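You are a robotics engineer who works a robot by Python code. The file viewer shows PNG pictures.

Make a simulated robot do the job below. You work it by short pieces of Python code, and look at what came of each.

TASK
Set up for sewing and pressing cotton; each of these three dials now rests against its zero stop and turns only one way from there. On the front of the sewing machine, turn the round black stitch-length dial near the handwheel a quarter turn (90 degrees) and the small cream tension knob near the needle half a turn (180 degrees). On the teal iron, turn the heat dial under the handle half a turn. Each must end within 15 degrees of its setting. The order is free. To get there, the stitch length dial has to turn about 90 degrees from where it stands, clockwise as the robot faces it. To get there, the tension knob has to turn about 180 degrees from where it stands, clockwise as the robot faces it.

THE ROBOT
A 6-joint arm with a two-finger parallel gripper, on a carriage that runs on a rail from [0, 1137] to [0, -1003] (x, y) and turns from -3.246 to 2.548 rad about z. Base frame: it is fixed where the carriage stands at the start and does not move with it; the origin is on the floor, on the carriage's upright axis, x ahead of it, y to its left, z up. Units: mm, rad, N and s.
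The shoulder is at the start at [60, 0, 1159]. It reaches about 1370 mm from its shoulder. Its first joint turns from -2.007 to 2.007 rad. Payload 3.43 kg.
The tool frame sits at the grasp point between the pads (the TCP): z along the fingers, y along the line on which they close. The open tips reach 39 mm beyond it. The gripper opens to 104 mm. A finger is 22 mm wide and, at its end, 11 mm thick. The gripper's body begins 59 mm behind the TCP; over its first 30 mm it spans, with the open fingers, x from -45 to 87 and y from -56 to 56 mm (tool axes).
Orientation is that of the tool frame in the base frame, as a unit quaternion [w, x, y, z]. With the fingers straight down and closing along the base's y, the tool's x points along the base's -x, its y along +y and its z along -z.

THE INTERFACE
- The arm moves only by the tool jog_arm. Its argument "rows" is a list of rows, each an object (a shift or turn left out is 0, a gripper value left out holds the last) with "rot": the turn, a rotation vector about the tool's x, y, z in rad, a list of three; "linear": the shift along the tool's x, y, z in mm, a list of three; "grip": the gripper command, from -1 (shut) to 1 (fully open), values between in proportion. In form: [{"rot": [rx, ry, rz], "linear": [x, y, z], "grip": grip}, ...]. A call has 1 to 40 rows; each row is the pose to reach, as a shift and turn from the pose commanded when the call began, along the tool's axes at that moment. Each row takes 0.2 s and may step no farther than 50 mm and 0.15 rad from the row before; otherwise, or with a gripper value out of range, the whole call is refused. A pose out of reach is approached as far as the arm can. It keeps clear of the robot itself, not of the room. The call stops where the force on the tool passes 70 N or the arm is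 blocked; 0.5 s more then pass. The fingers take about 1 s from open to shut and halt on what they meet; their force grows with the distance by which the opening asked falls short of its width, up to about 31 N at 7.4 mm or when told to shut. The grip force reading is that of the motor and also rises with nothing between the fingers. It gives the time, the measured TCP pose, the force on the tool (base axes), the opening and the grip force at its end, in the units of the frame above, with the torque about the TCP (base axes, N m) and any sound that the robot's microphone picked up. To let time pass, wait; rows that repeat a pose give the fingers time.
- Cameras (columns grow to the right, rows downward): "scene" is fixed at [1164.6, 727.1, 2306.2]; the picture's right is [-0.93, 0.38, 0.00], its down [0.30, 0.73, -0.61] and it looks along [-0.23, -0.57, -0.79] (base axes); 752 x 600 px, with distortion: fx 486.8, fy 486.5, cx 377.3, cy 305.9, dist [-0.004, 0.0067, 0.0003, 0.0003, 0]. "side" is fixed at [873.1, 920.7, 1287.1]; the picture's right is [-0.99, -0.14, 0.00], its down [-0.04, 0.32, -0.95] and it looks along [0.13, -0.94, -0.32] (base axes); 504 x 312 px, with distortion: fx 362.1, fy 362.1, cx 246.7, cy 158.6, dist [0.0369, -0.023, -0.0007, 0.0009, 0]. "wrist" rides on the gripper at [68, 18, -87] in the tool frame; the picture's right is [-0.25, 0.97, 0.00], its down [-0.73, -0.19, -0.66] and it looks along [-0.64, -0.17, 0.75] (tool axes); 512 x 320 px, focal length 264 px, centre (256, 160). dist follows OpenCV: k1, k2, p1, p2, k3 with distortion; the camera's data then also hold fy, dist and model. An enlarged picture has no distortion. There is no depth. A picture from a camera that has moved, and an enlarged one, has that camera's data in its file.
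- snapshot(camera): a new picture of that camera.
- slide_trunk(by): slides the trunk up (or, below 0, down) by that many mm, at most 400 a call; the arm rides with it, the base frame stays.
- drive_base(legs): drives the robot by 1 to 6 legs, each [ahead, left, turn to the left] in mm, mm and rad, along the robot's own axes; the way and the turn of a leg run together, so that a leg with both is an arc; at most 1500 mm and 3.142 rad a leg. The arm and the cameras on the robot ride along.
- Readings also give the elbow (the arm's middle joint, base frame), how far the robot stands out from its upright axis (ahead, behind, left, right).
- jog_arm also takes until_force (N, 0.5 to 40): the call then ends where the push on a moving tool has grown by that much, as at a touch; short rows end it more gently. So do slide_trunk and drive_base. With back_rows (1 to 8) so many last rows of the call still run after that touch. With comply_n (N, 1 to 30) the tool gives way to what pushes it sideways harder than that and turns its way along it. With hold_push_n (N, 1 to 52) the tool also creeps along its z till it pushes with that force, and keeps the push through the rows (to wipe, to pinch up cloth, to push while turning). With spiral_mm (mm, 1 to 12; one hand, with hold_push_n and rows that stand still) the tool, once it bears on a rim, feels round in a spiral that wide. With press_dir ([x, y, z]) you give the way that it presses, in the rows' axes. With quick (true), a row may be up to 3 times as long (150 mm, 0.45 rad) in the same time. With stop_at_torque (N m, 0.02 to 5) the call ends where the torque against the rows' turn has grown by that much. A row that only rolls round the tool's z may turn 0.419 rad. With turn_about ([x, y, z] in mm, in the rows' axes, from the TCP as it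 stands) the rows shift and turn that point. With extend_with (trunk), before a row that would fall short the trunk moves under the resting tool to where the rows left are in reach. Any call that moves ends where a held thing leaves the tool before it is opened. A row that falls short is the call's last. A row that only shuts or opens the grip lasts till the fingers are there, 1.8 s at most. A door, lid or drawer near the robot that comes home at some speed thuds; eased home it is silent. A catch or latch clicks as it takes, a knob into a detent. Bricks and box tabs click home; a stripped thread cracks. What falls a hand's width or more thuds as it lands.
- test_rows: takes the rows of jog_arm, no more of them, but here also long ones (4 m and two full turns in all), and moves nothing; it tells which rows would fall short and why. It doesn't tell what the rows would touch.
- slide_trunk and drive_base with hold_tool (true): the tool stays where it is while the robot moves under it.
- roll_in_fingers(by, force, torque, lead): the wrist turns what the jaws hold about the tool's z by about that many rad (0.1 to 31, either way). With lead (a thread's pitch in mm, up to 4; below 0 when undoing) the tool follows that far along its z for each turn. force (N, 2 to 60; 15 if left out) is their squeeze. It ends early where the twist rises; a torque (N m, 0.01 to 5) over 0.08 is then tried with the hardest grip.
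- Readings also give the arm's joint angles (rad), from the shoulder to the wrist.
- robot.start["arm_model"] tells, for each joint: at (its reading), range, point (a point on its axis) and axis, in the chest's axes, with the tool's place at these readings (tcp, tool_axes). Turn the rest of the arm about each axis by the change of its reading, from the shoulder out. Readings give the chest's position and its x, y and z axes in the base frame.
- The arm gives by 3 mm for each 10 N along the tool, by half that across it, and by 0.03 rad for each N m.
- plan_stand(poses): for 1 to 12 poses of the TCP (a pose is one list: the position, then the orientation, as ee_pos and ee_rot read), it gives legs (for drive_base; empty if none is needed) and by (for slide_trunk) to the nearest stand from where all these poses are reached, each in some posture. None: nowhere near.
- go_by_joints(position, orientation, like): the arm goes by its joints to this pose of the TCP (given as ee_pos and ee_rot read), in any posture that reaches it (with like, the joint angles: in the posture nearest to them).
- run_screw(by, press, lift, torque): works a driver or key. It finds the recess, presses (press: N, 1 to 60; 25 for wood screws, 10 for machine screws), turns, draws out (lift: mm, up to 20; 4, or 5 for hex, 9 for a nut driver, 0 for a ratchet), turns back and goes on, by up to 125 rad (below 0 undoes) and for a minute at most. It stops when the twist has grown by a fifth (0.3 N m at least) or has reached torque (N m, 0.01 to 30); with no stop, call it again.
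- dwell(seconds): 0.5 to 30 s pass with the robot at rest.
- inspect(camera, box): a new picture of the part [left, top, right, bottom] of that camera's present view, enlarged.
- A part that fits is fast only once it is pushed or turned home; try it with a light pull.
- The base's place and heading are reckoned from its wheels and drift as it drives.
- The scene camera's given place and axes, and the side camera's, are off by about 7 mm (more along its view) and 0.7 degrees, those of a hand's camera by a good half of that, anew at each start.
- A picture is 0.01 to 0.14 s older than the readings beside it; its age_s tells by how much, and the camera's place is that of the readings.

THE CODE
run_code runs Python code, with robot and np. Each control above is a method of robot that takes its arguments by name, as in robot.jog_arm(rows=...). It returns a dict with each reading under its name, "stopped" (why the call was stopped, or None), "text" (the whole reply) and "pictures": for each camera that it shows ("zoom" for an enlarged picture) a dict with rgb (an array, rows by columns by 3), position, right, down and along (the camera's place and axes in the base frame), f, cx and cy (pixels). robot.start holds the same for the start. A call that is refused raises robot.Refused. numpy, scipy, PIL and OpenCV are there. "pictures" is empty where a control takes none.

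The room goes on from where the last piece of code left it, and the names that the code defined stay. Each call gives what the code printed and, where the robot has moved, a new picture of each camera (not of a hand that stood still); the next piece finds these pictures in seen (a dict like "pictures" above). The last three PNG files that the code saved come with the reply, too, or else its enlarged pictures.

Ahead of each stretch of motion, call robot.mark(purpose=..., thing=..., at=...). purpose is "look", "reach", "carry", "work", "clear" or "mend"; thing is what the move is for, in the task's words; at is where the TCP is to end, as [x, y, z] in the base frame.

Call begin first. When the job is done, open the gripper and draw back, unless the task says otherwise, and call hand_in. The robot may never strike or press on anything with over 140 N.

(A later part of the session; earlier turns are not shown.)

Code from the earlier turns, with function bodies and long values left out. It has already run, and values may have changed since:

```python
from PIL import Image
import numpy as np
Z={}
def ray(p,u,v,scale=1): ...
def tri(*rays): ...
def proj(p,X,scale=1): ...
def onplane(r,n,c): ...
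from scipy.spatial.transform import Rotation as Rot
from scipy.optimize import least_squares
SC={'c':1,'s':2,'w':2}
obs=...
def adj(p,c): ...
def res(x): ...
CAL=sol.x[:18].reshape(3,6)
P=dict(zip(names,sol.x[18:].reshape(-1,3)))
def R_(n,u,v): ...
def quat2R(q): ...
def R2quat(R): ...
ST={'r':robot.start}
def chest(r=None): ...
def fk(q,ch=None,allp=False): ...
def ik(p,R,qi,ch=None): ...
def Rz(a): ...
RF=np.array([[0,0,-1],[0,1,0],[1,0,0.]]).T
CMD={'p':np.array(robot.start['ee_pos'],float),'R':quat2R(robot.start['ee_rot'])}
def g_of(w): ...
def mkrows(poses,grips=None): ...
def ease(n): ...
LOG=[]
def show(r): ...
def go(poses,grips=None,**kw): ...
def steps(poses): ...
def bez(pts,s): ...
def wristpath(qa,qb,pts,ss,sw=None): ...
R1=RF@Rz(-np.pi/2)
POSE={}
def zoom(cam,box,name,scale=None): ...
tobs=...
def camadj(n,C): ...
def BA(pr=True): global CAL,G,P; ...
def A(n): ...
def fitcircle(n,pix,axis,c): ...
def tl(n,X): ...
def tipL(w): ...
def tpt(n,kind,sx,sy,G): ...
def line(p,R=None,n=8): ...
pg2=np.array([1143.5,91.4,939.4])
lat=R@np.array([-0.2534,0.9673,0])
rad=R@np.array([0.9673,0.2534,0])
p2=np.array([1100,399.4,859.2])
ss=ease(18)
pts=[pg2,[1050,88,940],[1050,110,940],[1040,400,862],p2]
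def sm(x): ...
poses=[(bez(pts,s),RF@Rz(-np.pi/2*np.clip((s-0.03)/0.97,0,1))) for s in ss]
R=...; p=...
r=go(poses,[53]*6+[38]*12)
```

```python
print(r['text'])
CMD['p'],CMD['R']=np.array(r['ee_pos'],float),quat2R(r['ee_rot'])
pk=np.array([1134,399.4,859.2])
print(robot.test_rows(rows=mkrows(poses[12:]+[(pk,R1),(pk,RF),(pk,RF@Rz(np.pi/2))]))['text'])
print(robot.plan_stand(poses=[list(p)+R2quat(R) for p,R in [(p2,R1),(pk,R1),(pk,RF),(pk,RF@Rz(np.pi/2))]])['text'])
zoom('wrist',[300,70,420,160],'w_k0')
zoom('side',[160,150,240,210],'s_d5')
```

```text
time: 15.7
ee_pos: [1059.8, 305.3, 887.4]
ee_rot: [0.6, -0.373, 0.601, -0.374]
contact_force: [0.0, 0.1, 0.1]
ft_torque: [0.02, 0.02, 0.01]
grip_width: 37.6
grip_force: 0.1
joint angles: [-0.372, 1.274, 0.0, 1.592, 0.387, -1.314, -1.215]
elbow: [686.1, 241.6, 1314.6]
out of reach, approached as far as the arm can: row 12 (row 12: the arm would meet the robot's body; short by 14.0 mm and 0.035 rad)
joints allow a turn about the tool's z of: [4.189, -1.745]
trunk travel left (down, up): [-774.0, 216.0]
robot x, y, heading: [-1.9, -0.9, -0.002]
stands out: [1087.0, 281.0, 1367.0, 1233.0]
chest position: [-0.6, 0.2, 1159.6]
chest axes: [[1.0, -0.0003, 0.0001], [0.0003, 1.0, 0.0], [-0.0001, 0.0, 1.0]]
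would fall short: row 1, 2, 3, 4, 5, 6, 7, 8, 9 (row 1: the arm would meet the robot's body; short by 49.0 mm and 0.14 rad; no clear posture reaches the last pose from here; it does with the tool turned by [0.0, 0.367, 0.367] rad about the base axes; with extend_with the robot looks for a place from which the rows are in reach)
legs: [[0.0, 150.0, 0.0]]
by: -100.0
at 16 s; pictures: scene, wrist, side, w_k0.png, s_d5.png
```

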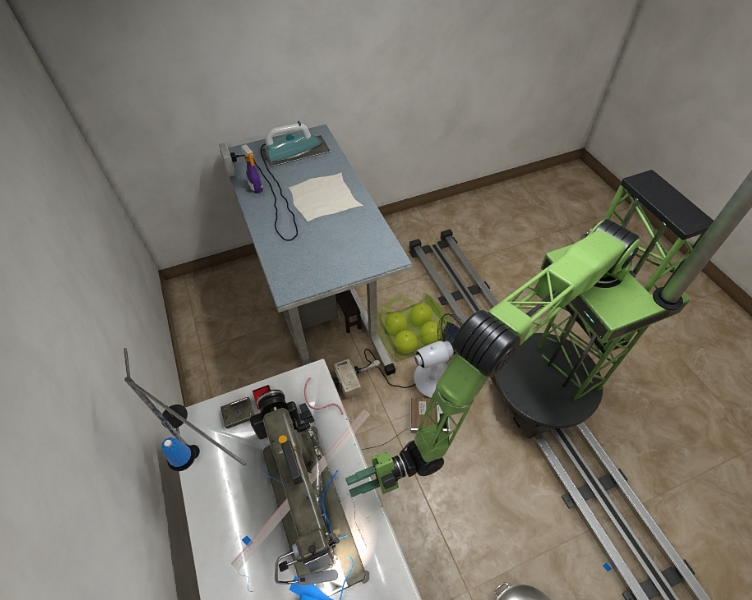

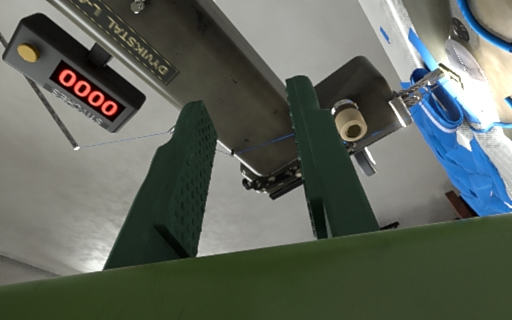

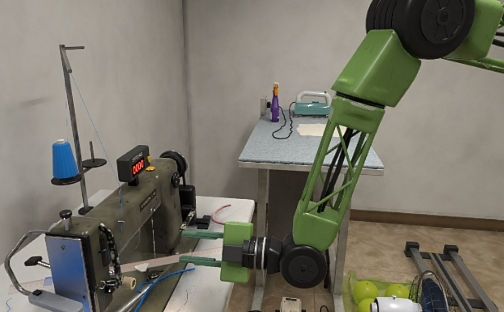

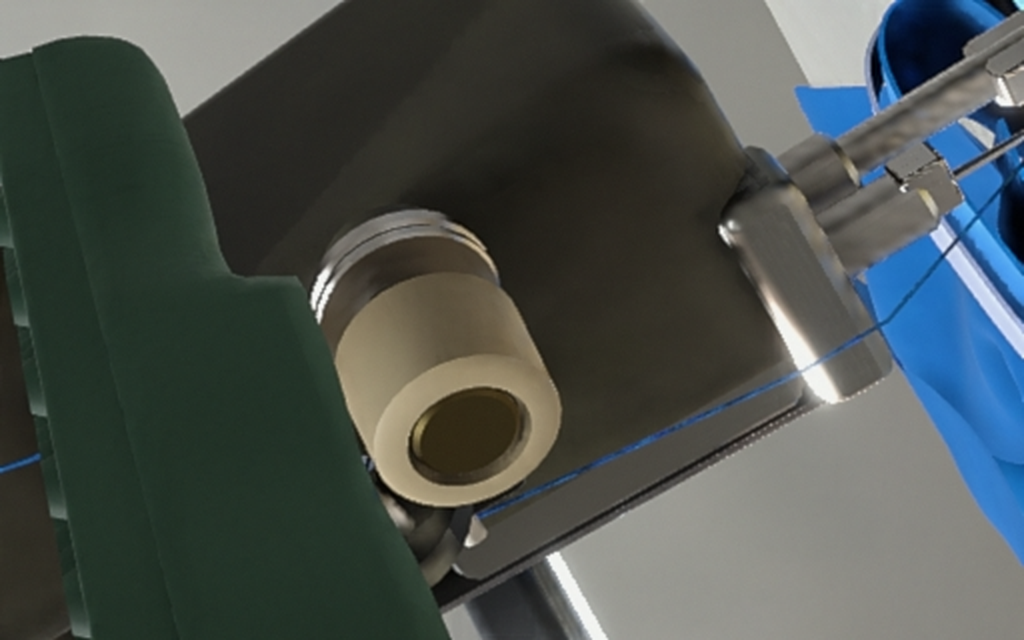

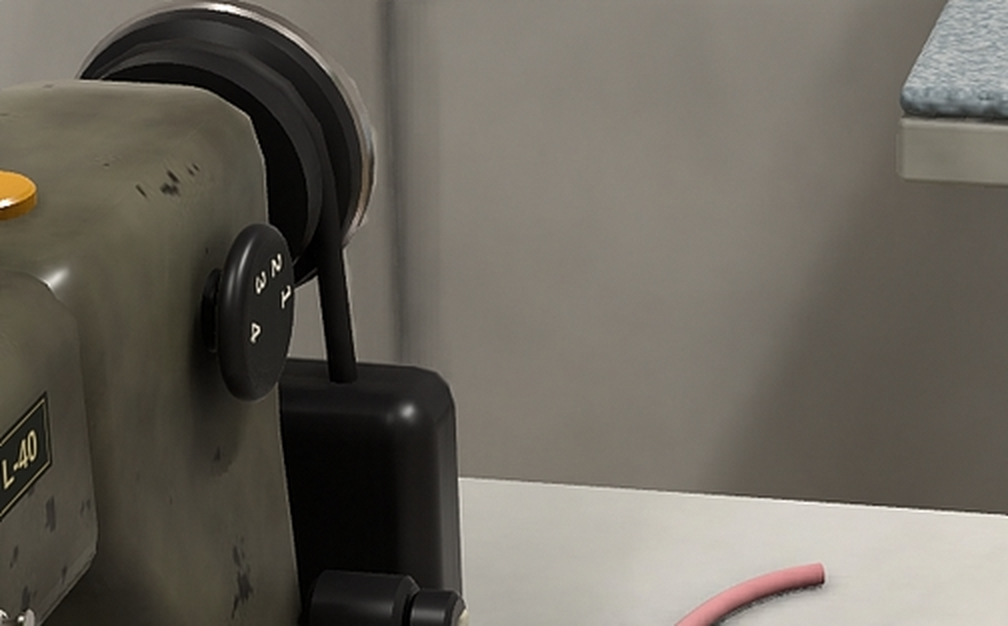

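```python
cp,cR=chest()
for dz,dy in [(-100,150),(-150,0),(-200,0),(-250,0)]:
    print(dz,dy,[ik(p,R1,r['joint angles'],(cp+[0,dy,dz],cR))[0].round(3) for p in (p2,pk)])
# dial angle check
c=np.array([91.5,939.4])
for k,q in [('n1',(285,296)),('n2',(277,263)),('n3',(261,283)),('n4',(256,332))]:
    X=onplane(R_('s_d5',*q),[1,0,0],P[k][0]);a=lambda X:np.degrees(np.arctan2(-(X[1]-c[0]),X[2]-c[1]))
    print(k,X,round((a(X)-a(P[k]))%360,1))
obs['knob']+=[('w_k0',469,436)]
obs['n1'].append(('w_d3',391,533));obs['n2'].append(('w_d3',480,606));obs['n3'].append(('w_d3',595,581));obs['n4'].append(('w_d3',629,478))
obs['pin'].append(('w_k1',425,615))
tobs=[t for t in tobs if t[0]!='w_left']
tobs+=[('w_d4',250,269,'pad',1,-1),('w_d4',717,154,'pad',1,1),('w_k1',279,341,'pad',1,-1),('w_k1',357,521,'pad',-1,-1),('w_k1',685,242,'pad',1,1),
('s_d4',610,375,'sf',-1,1),('s_d4',716,382,'sb',-1,1),('s_d4',614,496,'sf',1,1),('s_d4',718,503,'sb',1,1),
('c_d3',386,159,'sf',1,-1),('c_d3',460,131,'sb',1,-1),('c_d3',418,241,'sf',-1,-1),('c_d3',493,212,'sb',-1,-1),
('s_d3',677,98,'sf',1,-1),('s_d3',777,103,'sb',1,-1),('s_d3',649,139,'sf',-1,-1),('s_d3',752,145,'sb',-1,-1),('s_d3',221,238,'pad',-1,-1)]
BA()
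```

```text
-100 150 [array([-0.293,  1.189,  0.   ,  1.593,  0.312, -1.227, -1.679]), array([-0.282,  1.212,  0.   ,  1.502,  0.308, -1.161, -1.697])]
-150 0 [array([-0.45 ,  1.167,  0.   ,  1.466,  0.505, -1.116, -1.809]), array([-0.435,  1.195,  0.   ,  1.371,  0.505, -1.054, -1.837])]
-200 0 [array([-0.45 ,  1.106,  0.   ,  1.486,  0.516, -1.081, -1.831]), array([-0.435,  1.136,  0.   ,  1.392,  0.516, -1.021, -1.859])]
-250 0 [array([-0.45 ,  1.048,  0.   ,  1.498,  0.528, -1.041, -1.857]), array([-0.435,  1.079,  0.   ,  1.405,  0.531, -0.983, -1.885])]
n1 [1165.3   80.   939.4] 90.2
n2 [1165.3   84.5  950. ] 94.1
n3 [1165.2   97.1  949.5] 91.1
n4 [1165.3  102.5  938.8] 87.4
[[-4.9927  4.088  -6.7678  0.0071 -0.0139 -0.0059]
 [-1.805  -3.4793  1.8065 -0.0068  0.0101  0.0043]
 [-7.9511  1.7467  2.5983  0.0017  0.0032 -0.003 ]] [  10.8453    0.3661   38.6769   15.0009   57.1446  -79.3997 -103.8682] [(('n1', 'w_d2'), np.float64(2.5)), (('n2', 'w_d3'), np.float64(-2.5)), (('n3', 'w_d2'), np.float64(2.0)), (('n4', 'w_d2'), np.float64(2.7)), (('pad', 'w_d2', -1, -1), np.float64(2.8)), (('pad', 'w_d2', 1, 1), np.float64(2.6)), (('pad', 'w_d4', 1, -1), np.float64(4.5)), (('pad', 'w_d4', 1, 1), np.float64(4.5)), (('pad', 'w_k1', 1, 1), np.float64(-4.0)), (('sb', 's_d4', -1, 1), np.float64(-2.1)), (('pad', 's_d3', -1, -1), np.float64(2.8))]
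n1 [1164.2   92.2  951.7]
n2 [1164.3  102.4  945.8]
n3 [1164.2  102.4  934.1]
n4 [1164.1   92.1  928.5]
orange [1215.4  137.4  985.5]
ybtn [1191.1  193.1 1028. ]
blue [1094.3  203.1  761.4]
pink [1013.9   29.2  763.5]
r1 [940.2  40.5 760.2]
r2 [925.8  63.4 757.3]
thr [1090.3  278.7  759.2]
pin [1172.   367.8  967.9]
knob [1148.1  398.8  861.9]
idial [  765.1 -1368.3   911. ]
ibtn [  709.8 -1360.8   974.6]
p1 [  899.9 -1298.7   825.1]
p2 [  590.6 -1295.6   826.6]
p3 [  590.7 -1442.1   828.4]
sc1 [  892.4 -1301.    828.9]
sc2 [  598.1 -1301.3   828.9]
sc3 [  597.7 -1436.3   828.9]
tc [  533.4 -1533.3   822.6]
spot [1013.   143.4  759.2]
spotA [1177.3   99.   904.6]
spotB [1172.9  100.5  878.7]
at 16 s; pictures: none, as the robot has not moved
```

```python
def go(poses,grips=None,test=True,**kw):
    rows=mkrows(poses,grips)
    if test and len(poses)>2:
        t=robot.test_rows(rows=rows)['text']
        assert 'every row is in reach' in t,t
    r=robot.jog_arm(rows=rows,**kw);ST['r']=r;LOG.append(r)
    if r['stopped'] is None and 'out of reach' not in r['text']: CMD['p'],CMD['R']=np.array(poses[-1][0],float),poses[-1][1]
    else:
        sync(r);print(r['text'])
    show(r)
    for l in r['text'].split('\n'):
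        if 'sound' in l or 'hear' in l: print(l)
    print('err',(np.array(r['ee_pos'])-poses[-1][0]).round(1),Rot.from_matrix(quat2R(r['ee_rot'])@poses[-1][1].T).as_rotvec().round(4))
    return r
def sync(r): ST['r']=r;CMD['p'],CMD['R']=np.array(r['ee_pos'],float),quat2R(r['ee_rot'])
robot.mark(purpose='reach',thing='tension knob',at=[1134,399.4,860])
r=robot.slide_trunk(by=-180,hold_tool=True);sync(r);show(r)
p2=np.array([1100,399.2,860.])
rv=Rot.from_matrix(CMD['R'].T@R1).as_rotvec()
poses=[(bez([CMD['p'],[1066,398,861],p2],s),CMD['R']@Rot.from_rotvec(rv*s).as_matrix()) for s in ease(8)]
r=go(poses)
zoom('wrist',[145,30,355,161],'w_k2')
zoom('side',[105,245,195,301],'s_k2')
zoom('scene',[322,500,392,556],'c_k2')
```

```text
{'stopped': None, 'time': 19.0, 'ee_pos': [1060.5, 304.4, 888.1], 'ee_rot': [0.601, -0.372, 0.601, -0.373], 'contact_force': [-0.2, 0.0, -0.2], 'ft_torque': [0.02, -0.01, 0.02], 'grip_width': 37.6, 'grip_force': 0.2, 'joint angles': [-0.372, 1.035, 0.0, 1.696, 0.403, -1.19, -1.267], 'chest position': [0.6, -0.8, 979.4]}
Traceback (most recent call last):
  File "code21", line 22, in <module>
    r=go(poses)
  File "code21", line 6, in go
    assert 'every row is in reach' in t,t
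           ^^^^^^^^^^^^^^^^^^^^^^^^^^^^
AssertionError: would fall short: row 1, 2, 3, 4, 5, 6, 7, 8 (row 1: the arm would meet the robot's body; short by 8.0 mm and 0.017 rad; no clear posture reaches the last pose from here; it does with the tool turned by [0.0, 0.367, 0.367] rad about the base axes; with extend_with the robot looks for a place from which the rows are in reach)
at 19 s; pictures: scene, wrist, side
```

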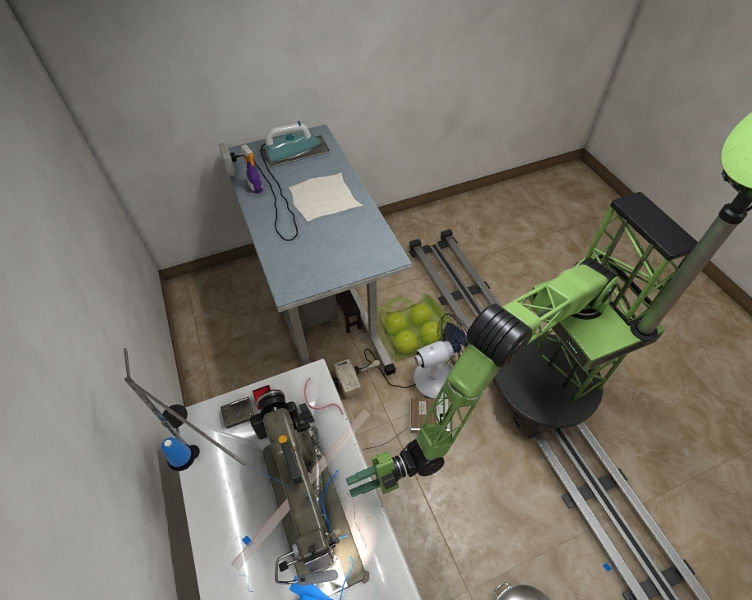

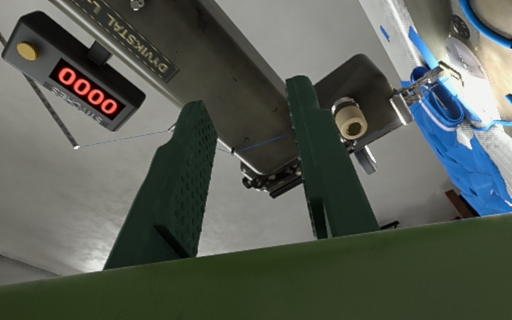

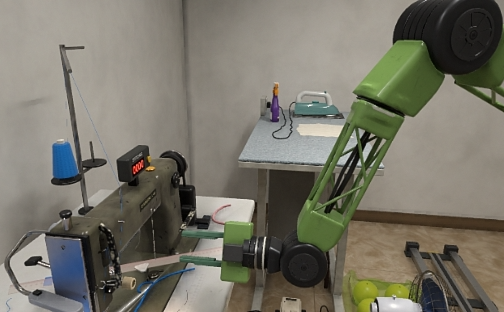

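```python
qn=np.array(ST['r']['joint angles'])
for j,ds in [(0,[-0.1,0.3,0.7,0.9,1.3,1.8]),(4,[-.3,.3]),(5,[-.2,.2]),(6,[-.6,.6])]:
    for d in ds:
        q=qn.copy();q[j]+=d
        print(j,round(q[j],2),robot.test_rows(rows=mkrows([fk(qn+(q-qn)*s) for s in (.25,.5,.75,1)]))['text'][:130])
print(robot.plan_stand(poses=[list(p)+R2quat(R) for p,R in [(p2,R1),(pk,R1),(pk,RF),(pk,RF@Rz(np.pi/2))]])['text'])
zoom('scene',[520,170,752,400],'c_body')
```

```text
0 -0.47 would fall short: row 1, 2, 3, 4 (row 1: the arm would meet the robot's body; short by 27.0 mm and 0.017 rad; no clear posture rea
0 -0.07 every row is in reach
0 0.33 every row is in reach
0 0.53 would fall short: row 4 (row 4: the arm would meet the robot's body; short by 165.0 mm and 0.157 rad; no clear posture reaches the
0 0.93 would fall short: row 3, 4 (row 3: the arm would meet the robot's body; short by 241.0 mm and 0.244 rad; no clear posture reaches 
0 1.43 would fall short: row 2, 3, 4 (row 2: the arm would meet the robot's body; short by 164.0 mm and 0.157 rad; another posture of the
4 0.1 would fall short: row 1, 2, 3, 4 (row 1: the arm would meet the robot's body; short by 13.0 mm and 0.07 rad; no clear posture reac
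4 0.7 would fall short: row 1, 2, 3, 4 (row 1: the arm would meet the robot's body; short by 11.0 mm and 0.052 rad; no clear posture rea
5 -1.39 would fall short: row 1, 2, 3, 4 (row 1: the arm would meet the robot's body; short by 9.0 mm and 0.035 rad; no clear posture reac
5 -0.99 would fall short: row 1, 2, 3, 4 (row 1: the arm would meet the robot's body; short by 9.0 mm and 0.052 rad; no clear posture reac
6 -1.87 would fall short: row 1, 2, 3, 4 (row 1: the arm would meet the robot's body; short by 1.0 mm and 0.105 rad; no clear posture reac
6 -0.67 would fall short: row 1, 2, 3, 4 (row 1: the arm would meet the robot's body; short by 1.0 mm and 0.105 rad; no clear posture reac
legs: [[0.0, 150.0, 0.0]]
by: 0.0
at 19 s; pictures: scene, wrist, side, c_body.png
```

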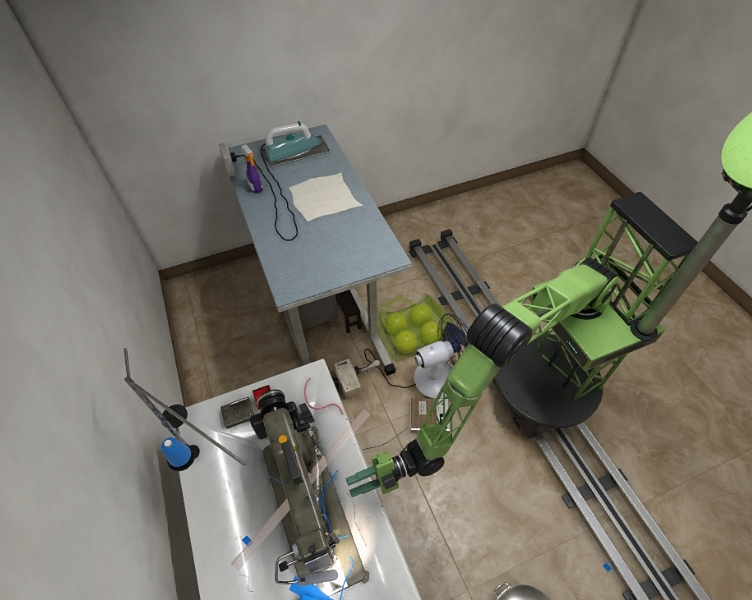

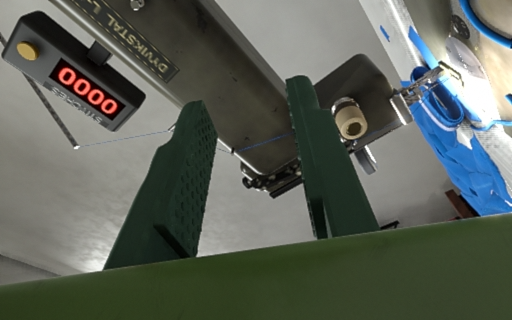

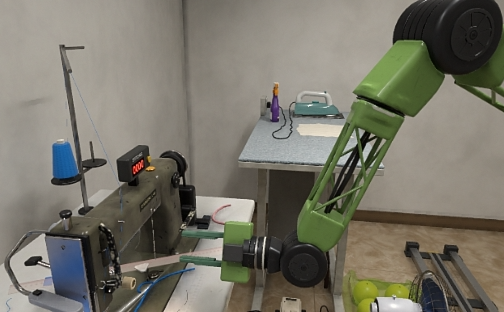

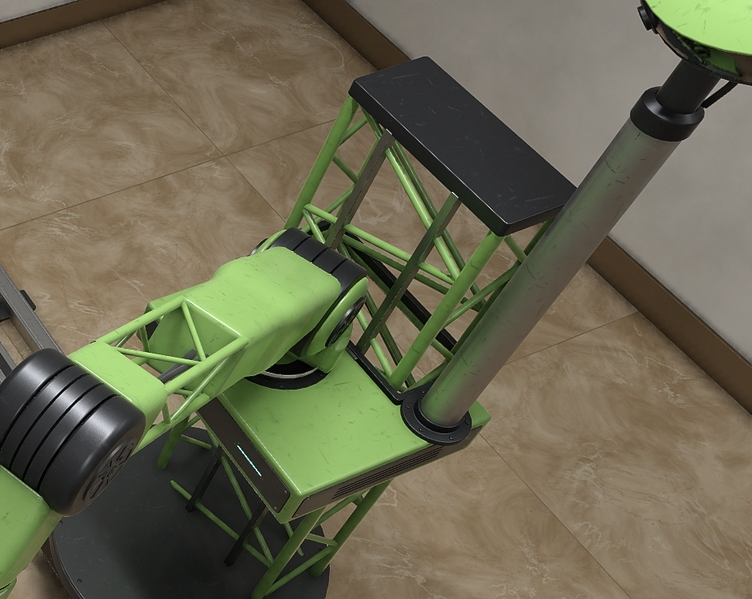

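```python
robot.mark(purpose='reach',thing='tension knob',at=[1134,399.4,860])
r=robot.drive_base(legs=[[0,100,0]]);sync(r);print(r['text'])
rv=Rot.from_matrix(CMD['R'].T@R1).as_rotvec()
poses=[(bez([CMD['p'],[1072,399.2,860],p2],s),CMD['R']@Rot.from_rotvec(rv*s).as_matrix()) for s in ease(6)]
r=go(poses)
zoom('wrist',[145,30,355,161],'w_k2')
zoom('side',[105,245,195,301],'s_k2')
zoom('scene',[322,500,392,556],'c_k2')
```

```text
time: 20.3
ee_pos: [1060.6, 404.0, 888.6]
ee_rot: [0.601, -0.372, 0.601, -0.373]
contact_force: [-0.5, -0.6, 0.4]
ft_torque: [0.0, -0.02, 0.01]
grip_width: 37.6
grip_force: 0.0
joint angles: [-0.372, 1.037, 0.0, 1.696, 0.403, -1.192, -1.267]
elbow: [635.6, 323.1, 1293.1]
trunk travel left (down, up): [-595.0, 395.0]
robot x, y, heading: [-1.7, 97.7, -0.001]
stands out: [1087.0, 280.0, 1269.0, 1331.0]
chest position: [-0.4, 97.9, 980.8]
chest axes: [[1.0, 0.0002, 0.0], [-0.0002, 1.0, 0.0], [0.0, 0.0, 1.0]]
{'stopped': None, 'time': 21.7, 'ee_pos': [1098.6, 400.1, 858.3], 'ee_rot': [-0.498, 0.499, -0.501, 0.502], 'contact_force': [0.1, 0.1, -0.2], 'ft_torque': [0.01, 0.02, -0.01], 'grip_width': 37.6, 'grip_force': 0.2, 'joint angles': [-0.351, 1.1, 0.0, 1.592, 0.391, -1.15, -1.74], 'chest position': [-0.4, 98.4, 980.9]}
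err [-1.4  0.9 -1.7] [-0.002 -0.    -0.006]
at 22 s; pictures: scene, wrist, side, w_k2.png, s_k2.png, c_k2.png
```

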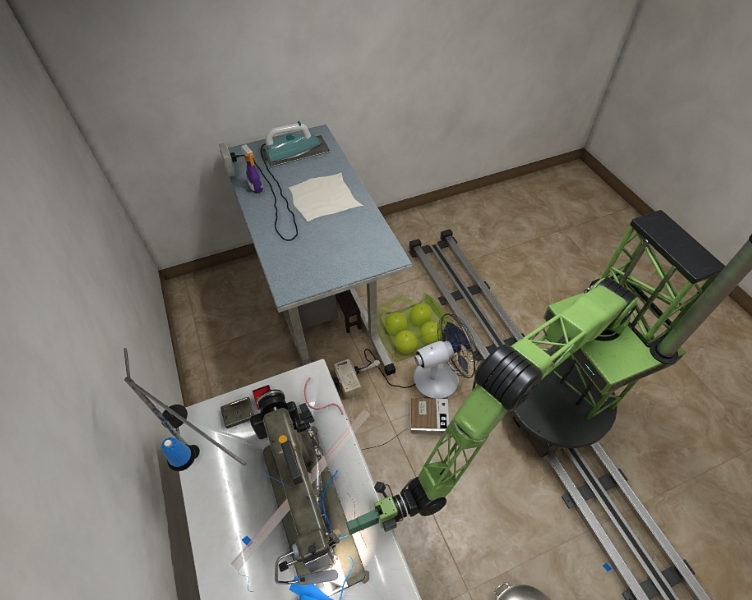

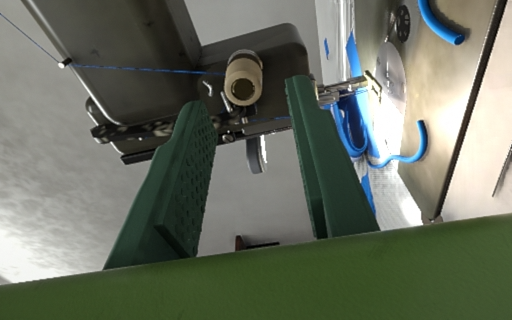

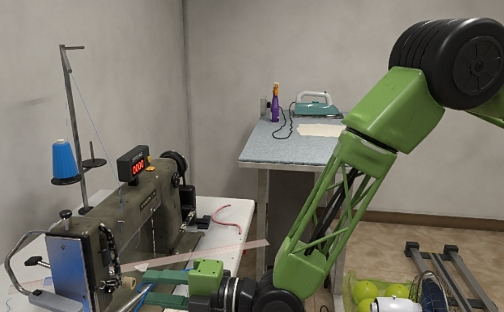

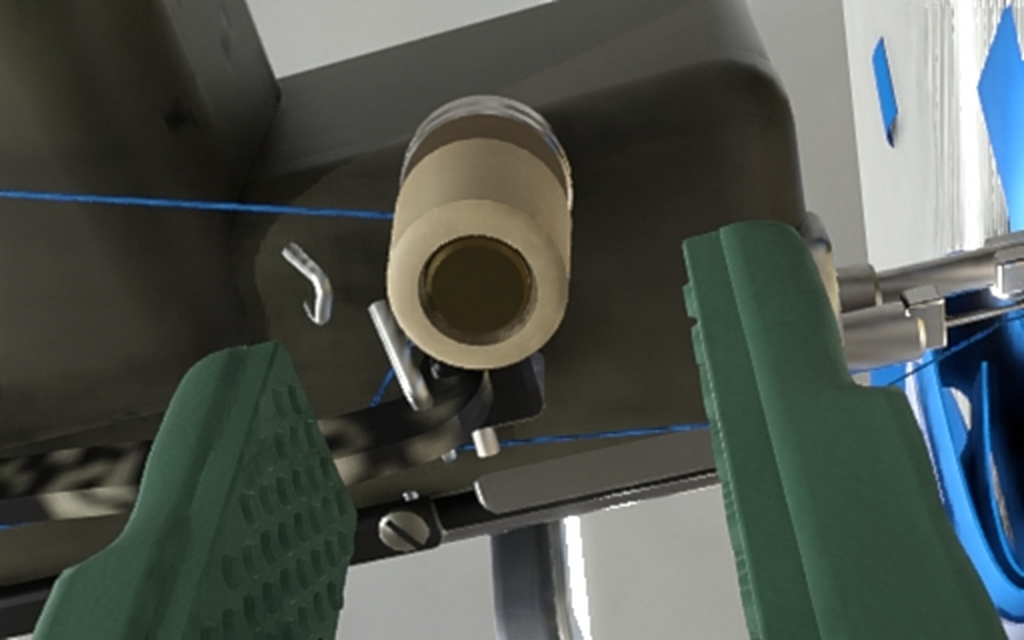

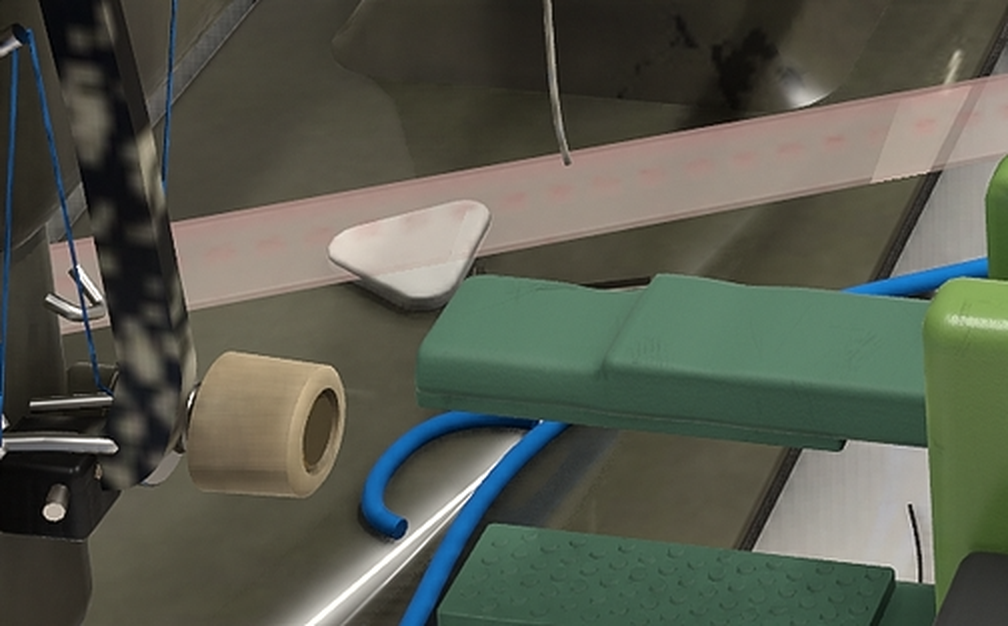

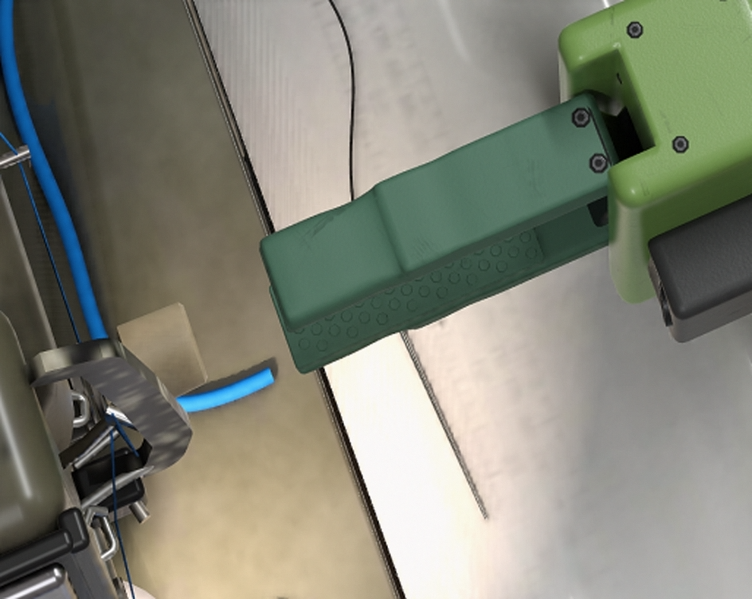

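```python
obs['knob']+=[('w_k2',478,289),('s_k2',325,431),('c_k2',194,340)]
obs['kpin']=[('w_k2',487,449),('s_k2',53,510),('c_k2',143,517)]
obs['kscrew']=[('w_k2',403,530),('s_k1',19,472)]
tobs+=[('s_k2',491,523,'pad',1,1),('s_k2',438,608,'pad',-1,1),('s_k2',418,403,'pad',-1,-1),('c_k2',270,287,'pad',1,1),('c_k2',298,363,'pad',-1,1),
('c_k2',635,29,'sf',1,-1),('c_k2',681,144,'sf',-1,-1),('w_k2',279,341,'pad',1,-1),('w_k2',357,521,'pad',-1,-1),('w_k2',682,242,'pad',1,1)]
def pkey(n): return tuple(POSE[n][0].round(1))
PSIG={pkey('w_k2'):np.array([1.5,3,1])}
G0=np.array([11,0.8,39,15,56,-79,-104.,0.18]);GS=np.array([.5,.5,.7,1,1,2,2,0.03])
def tpt(n,kind,sx,sy,G):
    p,R,w=POSE[n]
    l={'pad':[sx*G[0],sy*(w/2+G[1]),G[2]-G[7]*(104-w)],'sf':[sx*G[3],sy*G[4],G[5]],'sb':[sx*G[3],sy*G[4],G[6]]}[kind]
    return p+R@np.array(l)
OFF={}
def BA(pr=None):
    global CAL,P,G,OFF
    names=list(obs)
    used=sorted({o[0] for k in names for o in obs[k]}|{t[0] for t in tobs})
    keys=sorted({pkey(n) for n in used});nk=len(keys)
    X0=np.array([tri(*[ray(Z[n],u,v,SC[n[0]]) for n,u,v in obs[k]])[0] for k in names]);lab=[]
    def res(x):
        C=x[:18].reshape(3,6);G=x[18:26];O=dict(zip(keys,x[26:26+3*nk].reshape(-1,3)));X=x[26+3*nk:].reshape(-1,3);r=[];lab.clear()
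        cams={n:camadj(n,C) for n in used}
        for n in used:
            if n[0]=='w': cams[n]['position']=cams[n]['position']+O[pkey(n)]
        for i,k in enumerate(names):
            for n,u,v in obs[k]:
                r+=list((proj(cams[n],X[i],SC[n[0]])-[u,v])/(2.5 if n[0]=='w' else 1.5));lab.extend([(k,n,'u'),(k,n,'v')])
        for n,u,v,kind,sx,sy in tobs:
            r+=list((proj(cams[n],tpt(n,kind,sx,sy,G)+O[pkey(n)],SC[n[0]])-[u,v])/(4 if n[0]=='w' else 2));lab.extend([(kind,n,sx,sy,'u'),(kind,n,sx,sy,'v')])
        for j,s in enumerate([1,1,.55]):
            r+=list(C[j,:3]/(5*s))+list(C[j,3:]/(0.008*s))
        r+=list((G-G0)/GS)
        for k in keys: r+=list(O[k]/PSIG.get(k,0.7))
        P=dict(zip(names,X))
        r+=[(P['sc1'][2]-P['sc2'][2])/1,(P['sc3'][2]-P['sc2'][2])/1,(P['thr'][2]-P['spot'][2])/1]
        return np.array(r)
    s=least_squares(res,np.r_[np.zeros(18),G0,np.zeros(3*nk),X0.ravel()],x_scale='jac',max_nfev=15)
    s=least_squares(res,s.x,x_scale='jac',loss='soft_l1',max_nfev=10)
    CAL=s.x[:18].reshape(3,6);G=s.x[18:26];OFF=dict(zip(keys,s.x[26:26+3*nk].reshape(-1,3)));P=dict(zip(names,s.x[26+3*nk:].reshape(-1,3)))
    print(CAL,G,[(l,round(float(f),1)) for l,f in zip(lab,s.fun) if abs(f)>2])
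    for k in keys: print([float(a) for a in k],OFF[k].round(1))
    for k in (pr or P):print(k,P[k].round(1))
def A(n):
    c=camadj(n,CAL)
    if n[0]=='w': c['position']=c['position']+OFF.get(pkey(n),0)
    return c
BA(['n1','n4','knob','kpin','thr','spot','idial','sc1','tc'])
print('knob in reading frame',P['knob']-OFF[pkey('w_k2')])
print(fitcircle('w_k2',[(387,285),(478,199),(569,285),(478,369),(412,225),(543,225),(543,345),(413,345)],0,P['knob'][0]+2))
```

```text
[[-2.9585  1.8713 -0.3952  0.0102 -0.0139 -0.0088]
 [-0.9902 -0.7437  2.37   -0.0064  0.008   0.0017]
 [-7.7953  1.9374  1.4483  0.0004  0.0042 -0.0023]] [  10.6243    0.6811   38.8502   15.0463   56.3213  -79.3123 -103.8922    0.1776] [(('pad', 'w_d4', 1, 1, 'u'), 2.0), (('pad', 'w_k1', 1, 1, 'u'), -2.0), (('pad', 'c_k2', -1, 1, 'v'), 2.1)]
[968.2, 193.9, 1139.1] [-0.1  0.2  0.3]
[1059.8, 305.3, 887.4] [ 0.2 -0.5 -0.2]
[1095.7, 91.1, 938.4] [-0.3  0.4  0.7]
[1098.6, 400.1, 858.3] [ 0.7  0.6 -0.3]
[1144.2, 91.6, 939.9] [ 0.2  0.4 -1.5]
[1144.4, 92.0, 939.5] [-0.1 -0.9  0.2]
n1 [1164.4   92.3  952.1]
n4 [1164.4   92.2  928.6]
knob [1149.1  399.6  861.5]
kpin [1175.6  435.8  871.5]
thr [1090.9  279.8  758.9]
spot [1013.   144.4  758.8]
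idial [  760.9 -1365.7   910.5]
sc1 [  888.5 -1298.8   828.5]
tc [  528.9 -1529.7   821.6]
knob in reading frame [1148.3676  398.9977  861.7982]
(array([400.26, 861.83,  10.26]), array([-0. , -0. , -0. , -0.1, -0.1,  0.2, -0.1,  0.3]))
at 22 s; pictures: none, as the robot has not moved
```

```python
pk=CMD['p']+np.array([35.0,-0.7,3.0])
robot.mark(purpose='reach',thing='tension knob',at=[1134.3,399.2,861.8])
poses=[(bez([CMD['p'],pk-[20,0,0],pk],s),R1) for s in ease(6)]
r=go(poses,[32]*6,until_force=5)
if r['stopped'] is None:
    r=go([(pk,R1)],[12])
zoom('wrist',[175,55,320,146],'w_k3')
zoom('side',[105,245,195,301],'s_k3')
zoom('scene',[322,500,392,556],'c_k3')
```

```text
{'stopped': None, 'time': 23.8, 'ee_pos': [1134.5, 398.7, 862.7], 'ee_rot': [-0.498, 0.499, -0.501, 0.502], 'contact_force': [-0.1, 0.2, 0.5], 'ft_torque': [0.03, 0.05, -0.01], 'grip_width': 31.7, 'grip_force': 0.1, 'joint angles': [-0.337, 1.122, 0.0, 1.499, 0.387, -1.082, -1.761], 'chest position': [-0.4, 98.4, 980.8]}
err [-0.5  0.2 -0.3] [-0.002 -0.    -0.006]
{'stopped': None, 'time': 24.6, 'ee_pos': [1134.5, 400.0, 862.1], 'ee_rot': [-0.498, 0.499, -0.501, 0.502], 'contact_force': [1.0, 0.5, 0.0], 'ft_torque': [0.01, -0.03, -0.04], 'grip_width': 20.8, 'grip_force': 28.7, 'joint angles': [-0.337, 1.122, 0.0, 1.497, 0.389, -1.082, -1.763], 'chest position': [-0.3, 99.6, 979.8]}
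err [-0.5  1.5 -0.9] [-0.002 -0.    -0.006]
at 25 s; pictures: scene, wrist, side, w_k3.png, s_k3.png, c_k3.png
```

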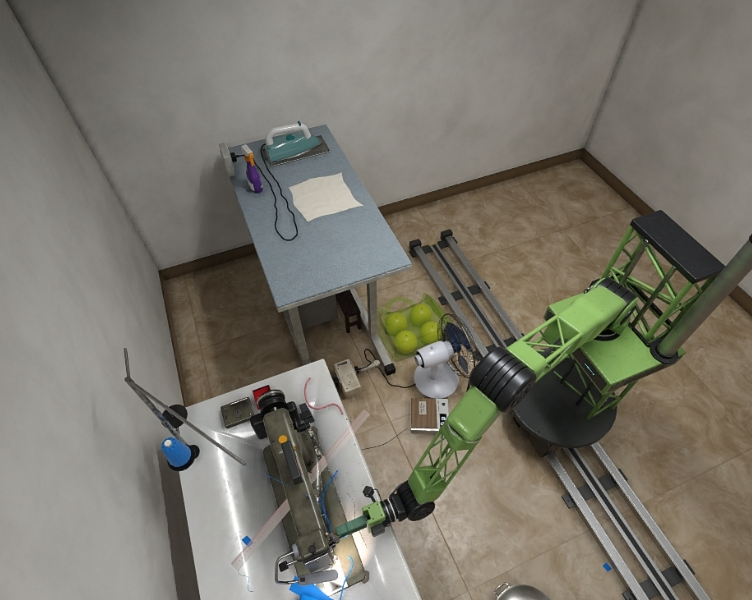

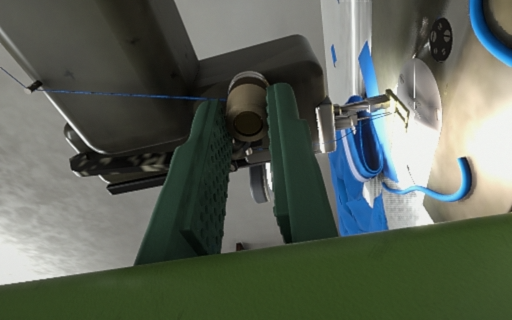

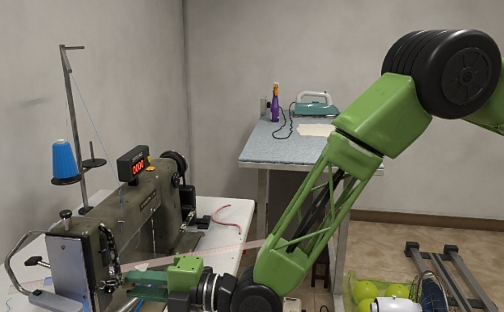

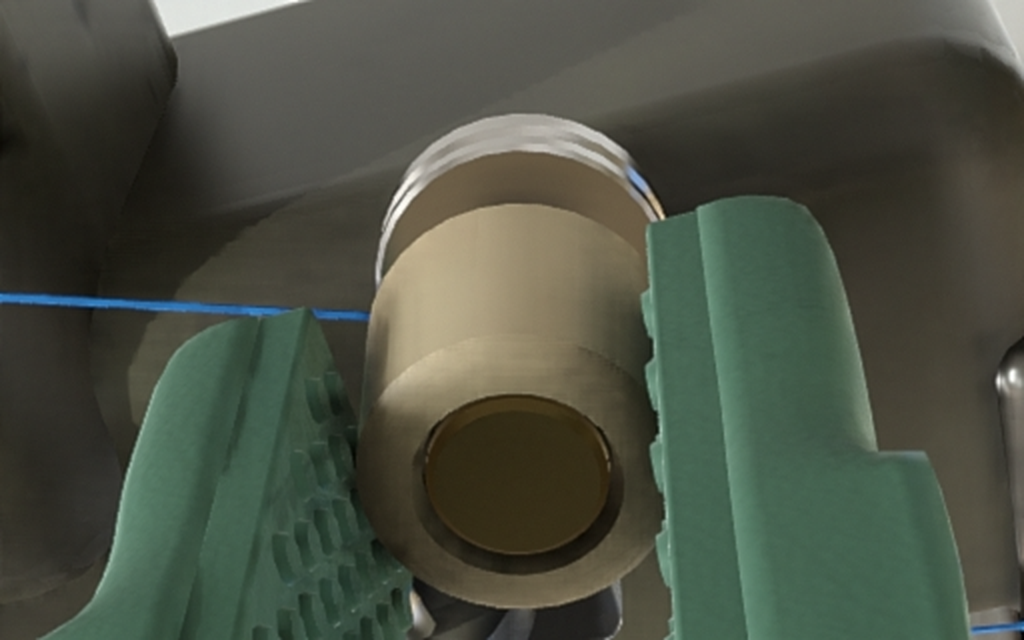

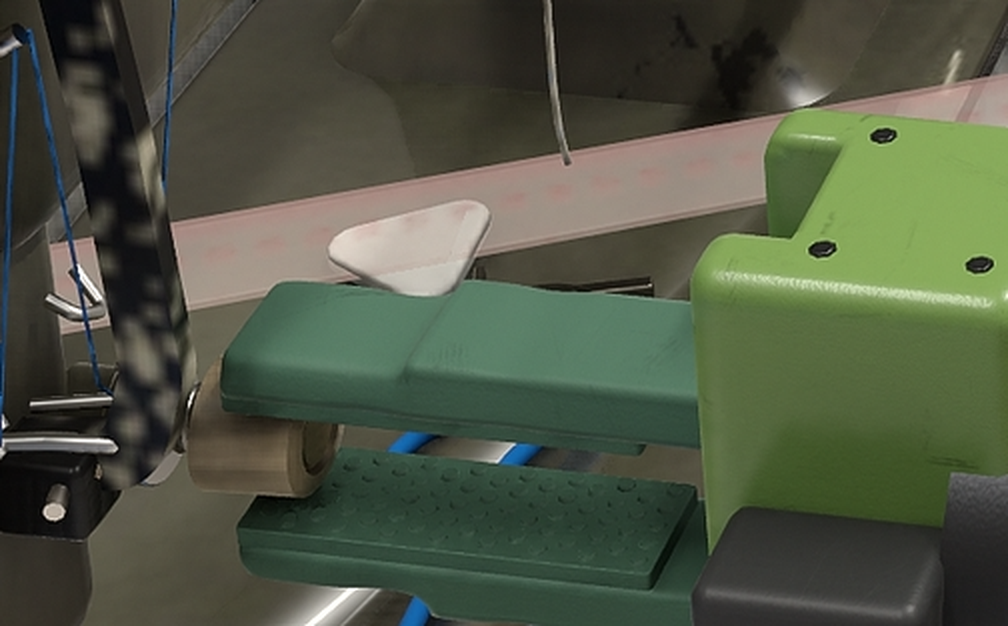

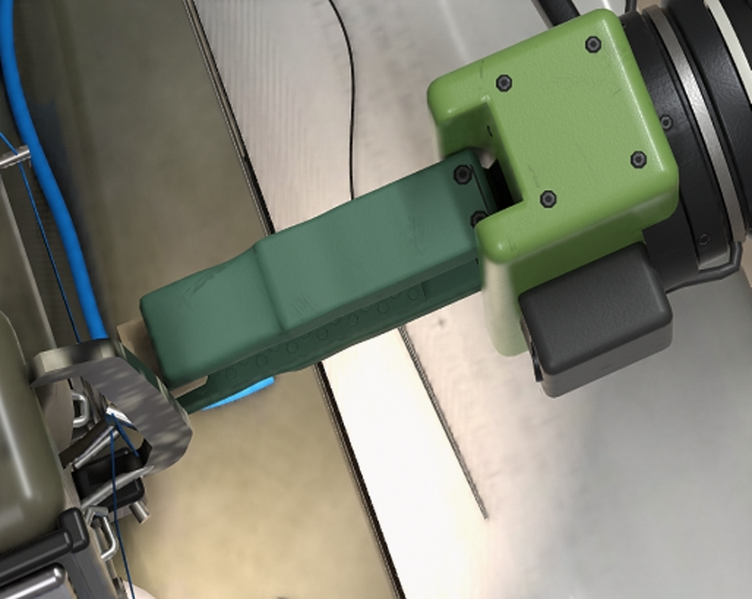

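```python
robot.mark(purpose='work',thing='tension knob',at=[1134.5,399.3,862])
poses=[(pk,R1@Rz(np.radians(179.8)*s)) for s in ease(20)]
r=go(poses,stop_at_torque=0.4)
zoom('wrist',[175,55,320,146],'w_k4')
zoom('side',[105,245,195,301],'s_k4')
```

```text
{'stopped': None, 'time': 28.9, 'ee_pos': [1134.2, 398.3, 861.7], 'ee_rot': [0.501, 0.501, 0.499, 0.499], 'contact_force': [1.3, -2.5, 0.3], 'ft_torque': [0.0, -0.26, 0.03], 'grip_width': 20.8, 'grip_force': 27.7, 'joint angles': [-0.337, 1.121, 0.0, 1.497, 0.387, -1.08, 1.381], 'chest position': [-0.2, 99.4, 979.8]}
err [-0.8 -0.2 -1.3] [ 0.0035 -0.     -0.004 ]
at 29 s; pictures: scene, wrist, side, w_k4.png, s_k4.png
```

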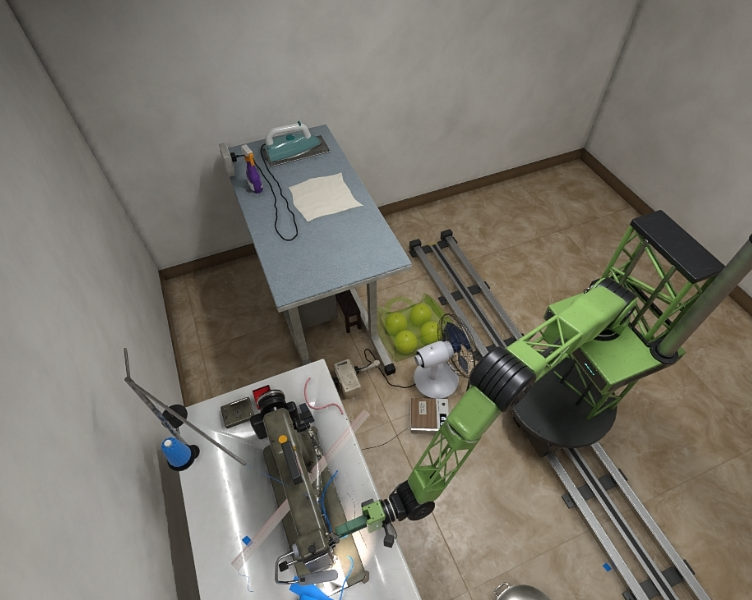

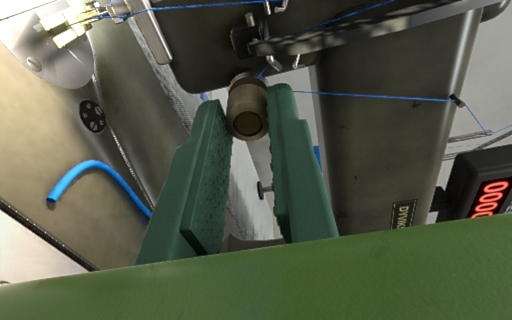

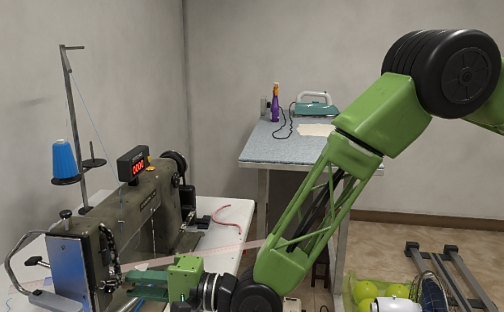

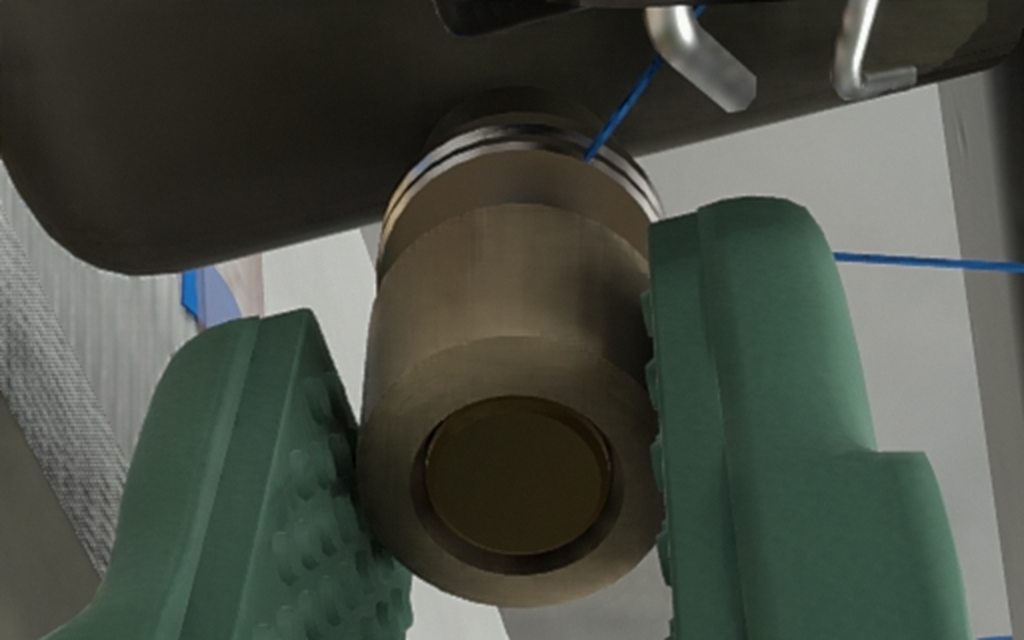

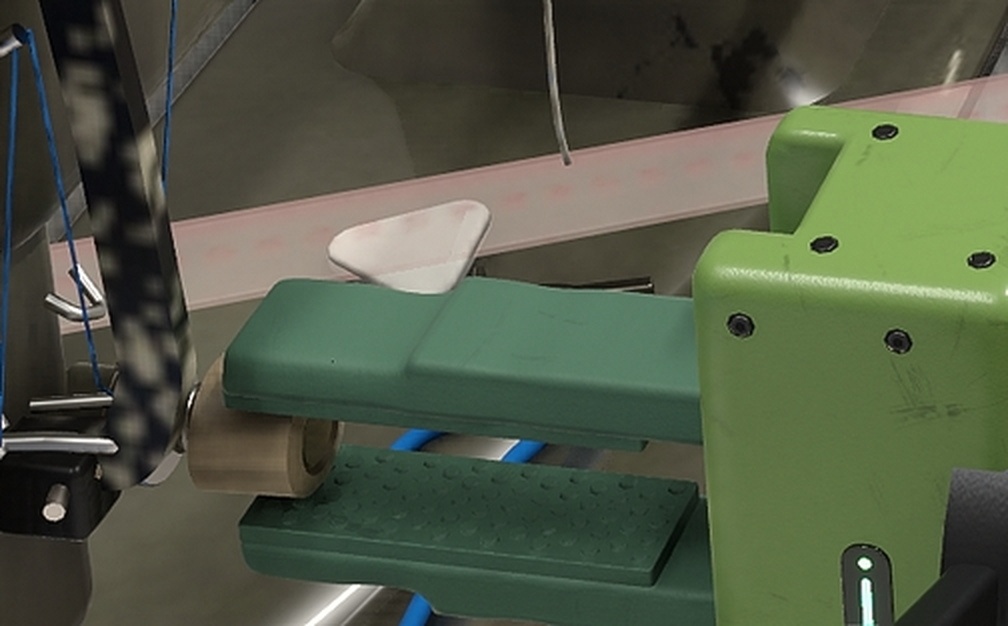

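```python
from scipy import ndimage as ndi
def hp(n):
    g=np.log(Z[n]['rgb'].astype(float).mean(2)+5);return ndi.gaussian_filter(g,0.7)-ndi.gaussian_filter(g,4)
a,b=hp('w_k3'),hp('w_k4')
im=np.hstack([a[90:310,170:340],b[90:310,170:340]])
Image.fromarray(np.clip(128+im*4000,0,255).astype(np.uint8)).resize((1360,880),Image.BICUBIC).save('grain.png')
pa=a[115:160,215:305]
print([(d,round(float(np.corrcoef(pa.ravel(),b[115:160,215+d:305+d].ravel())[0,1]),2)) for d in range(-10,11)])
```

```text
[(-10, -0.1), (-9, -0.08), (-8, -0.03), (-7, 0.02), (-6, 0.08), (-5, 0.14), (-4, 0.2), (-3, 0.24), (-2, 0.25), (-1, 0.25), (0, 0.23), (1, 0.17), (2, 0.1), (3, 0.07), (4, 0.06), (5, 0.06), (6, 0.08), (7, 0.09), (8, 0.1), (9, 0.11), (10, 0.1)]
at 29 s; pictures: grain.png
```

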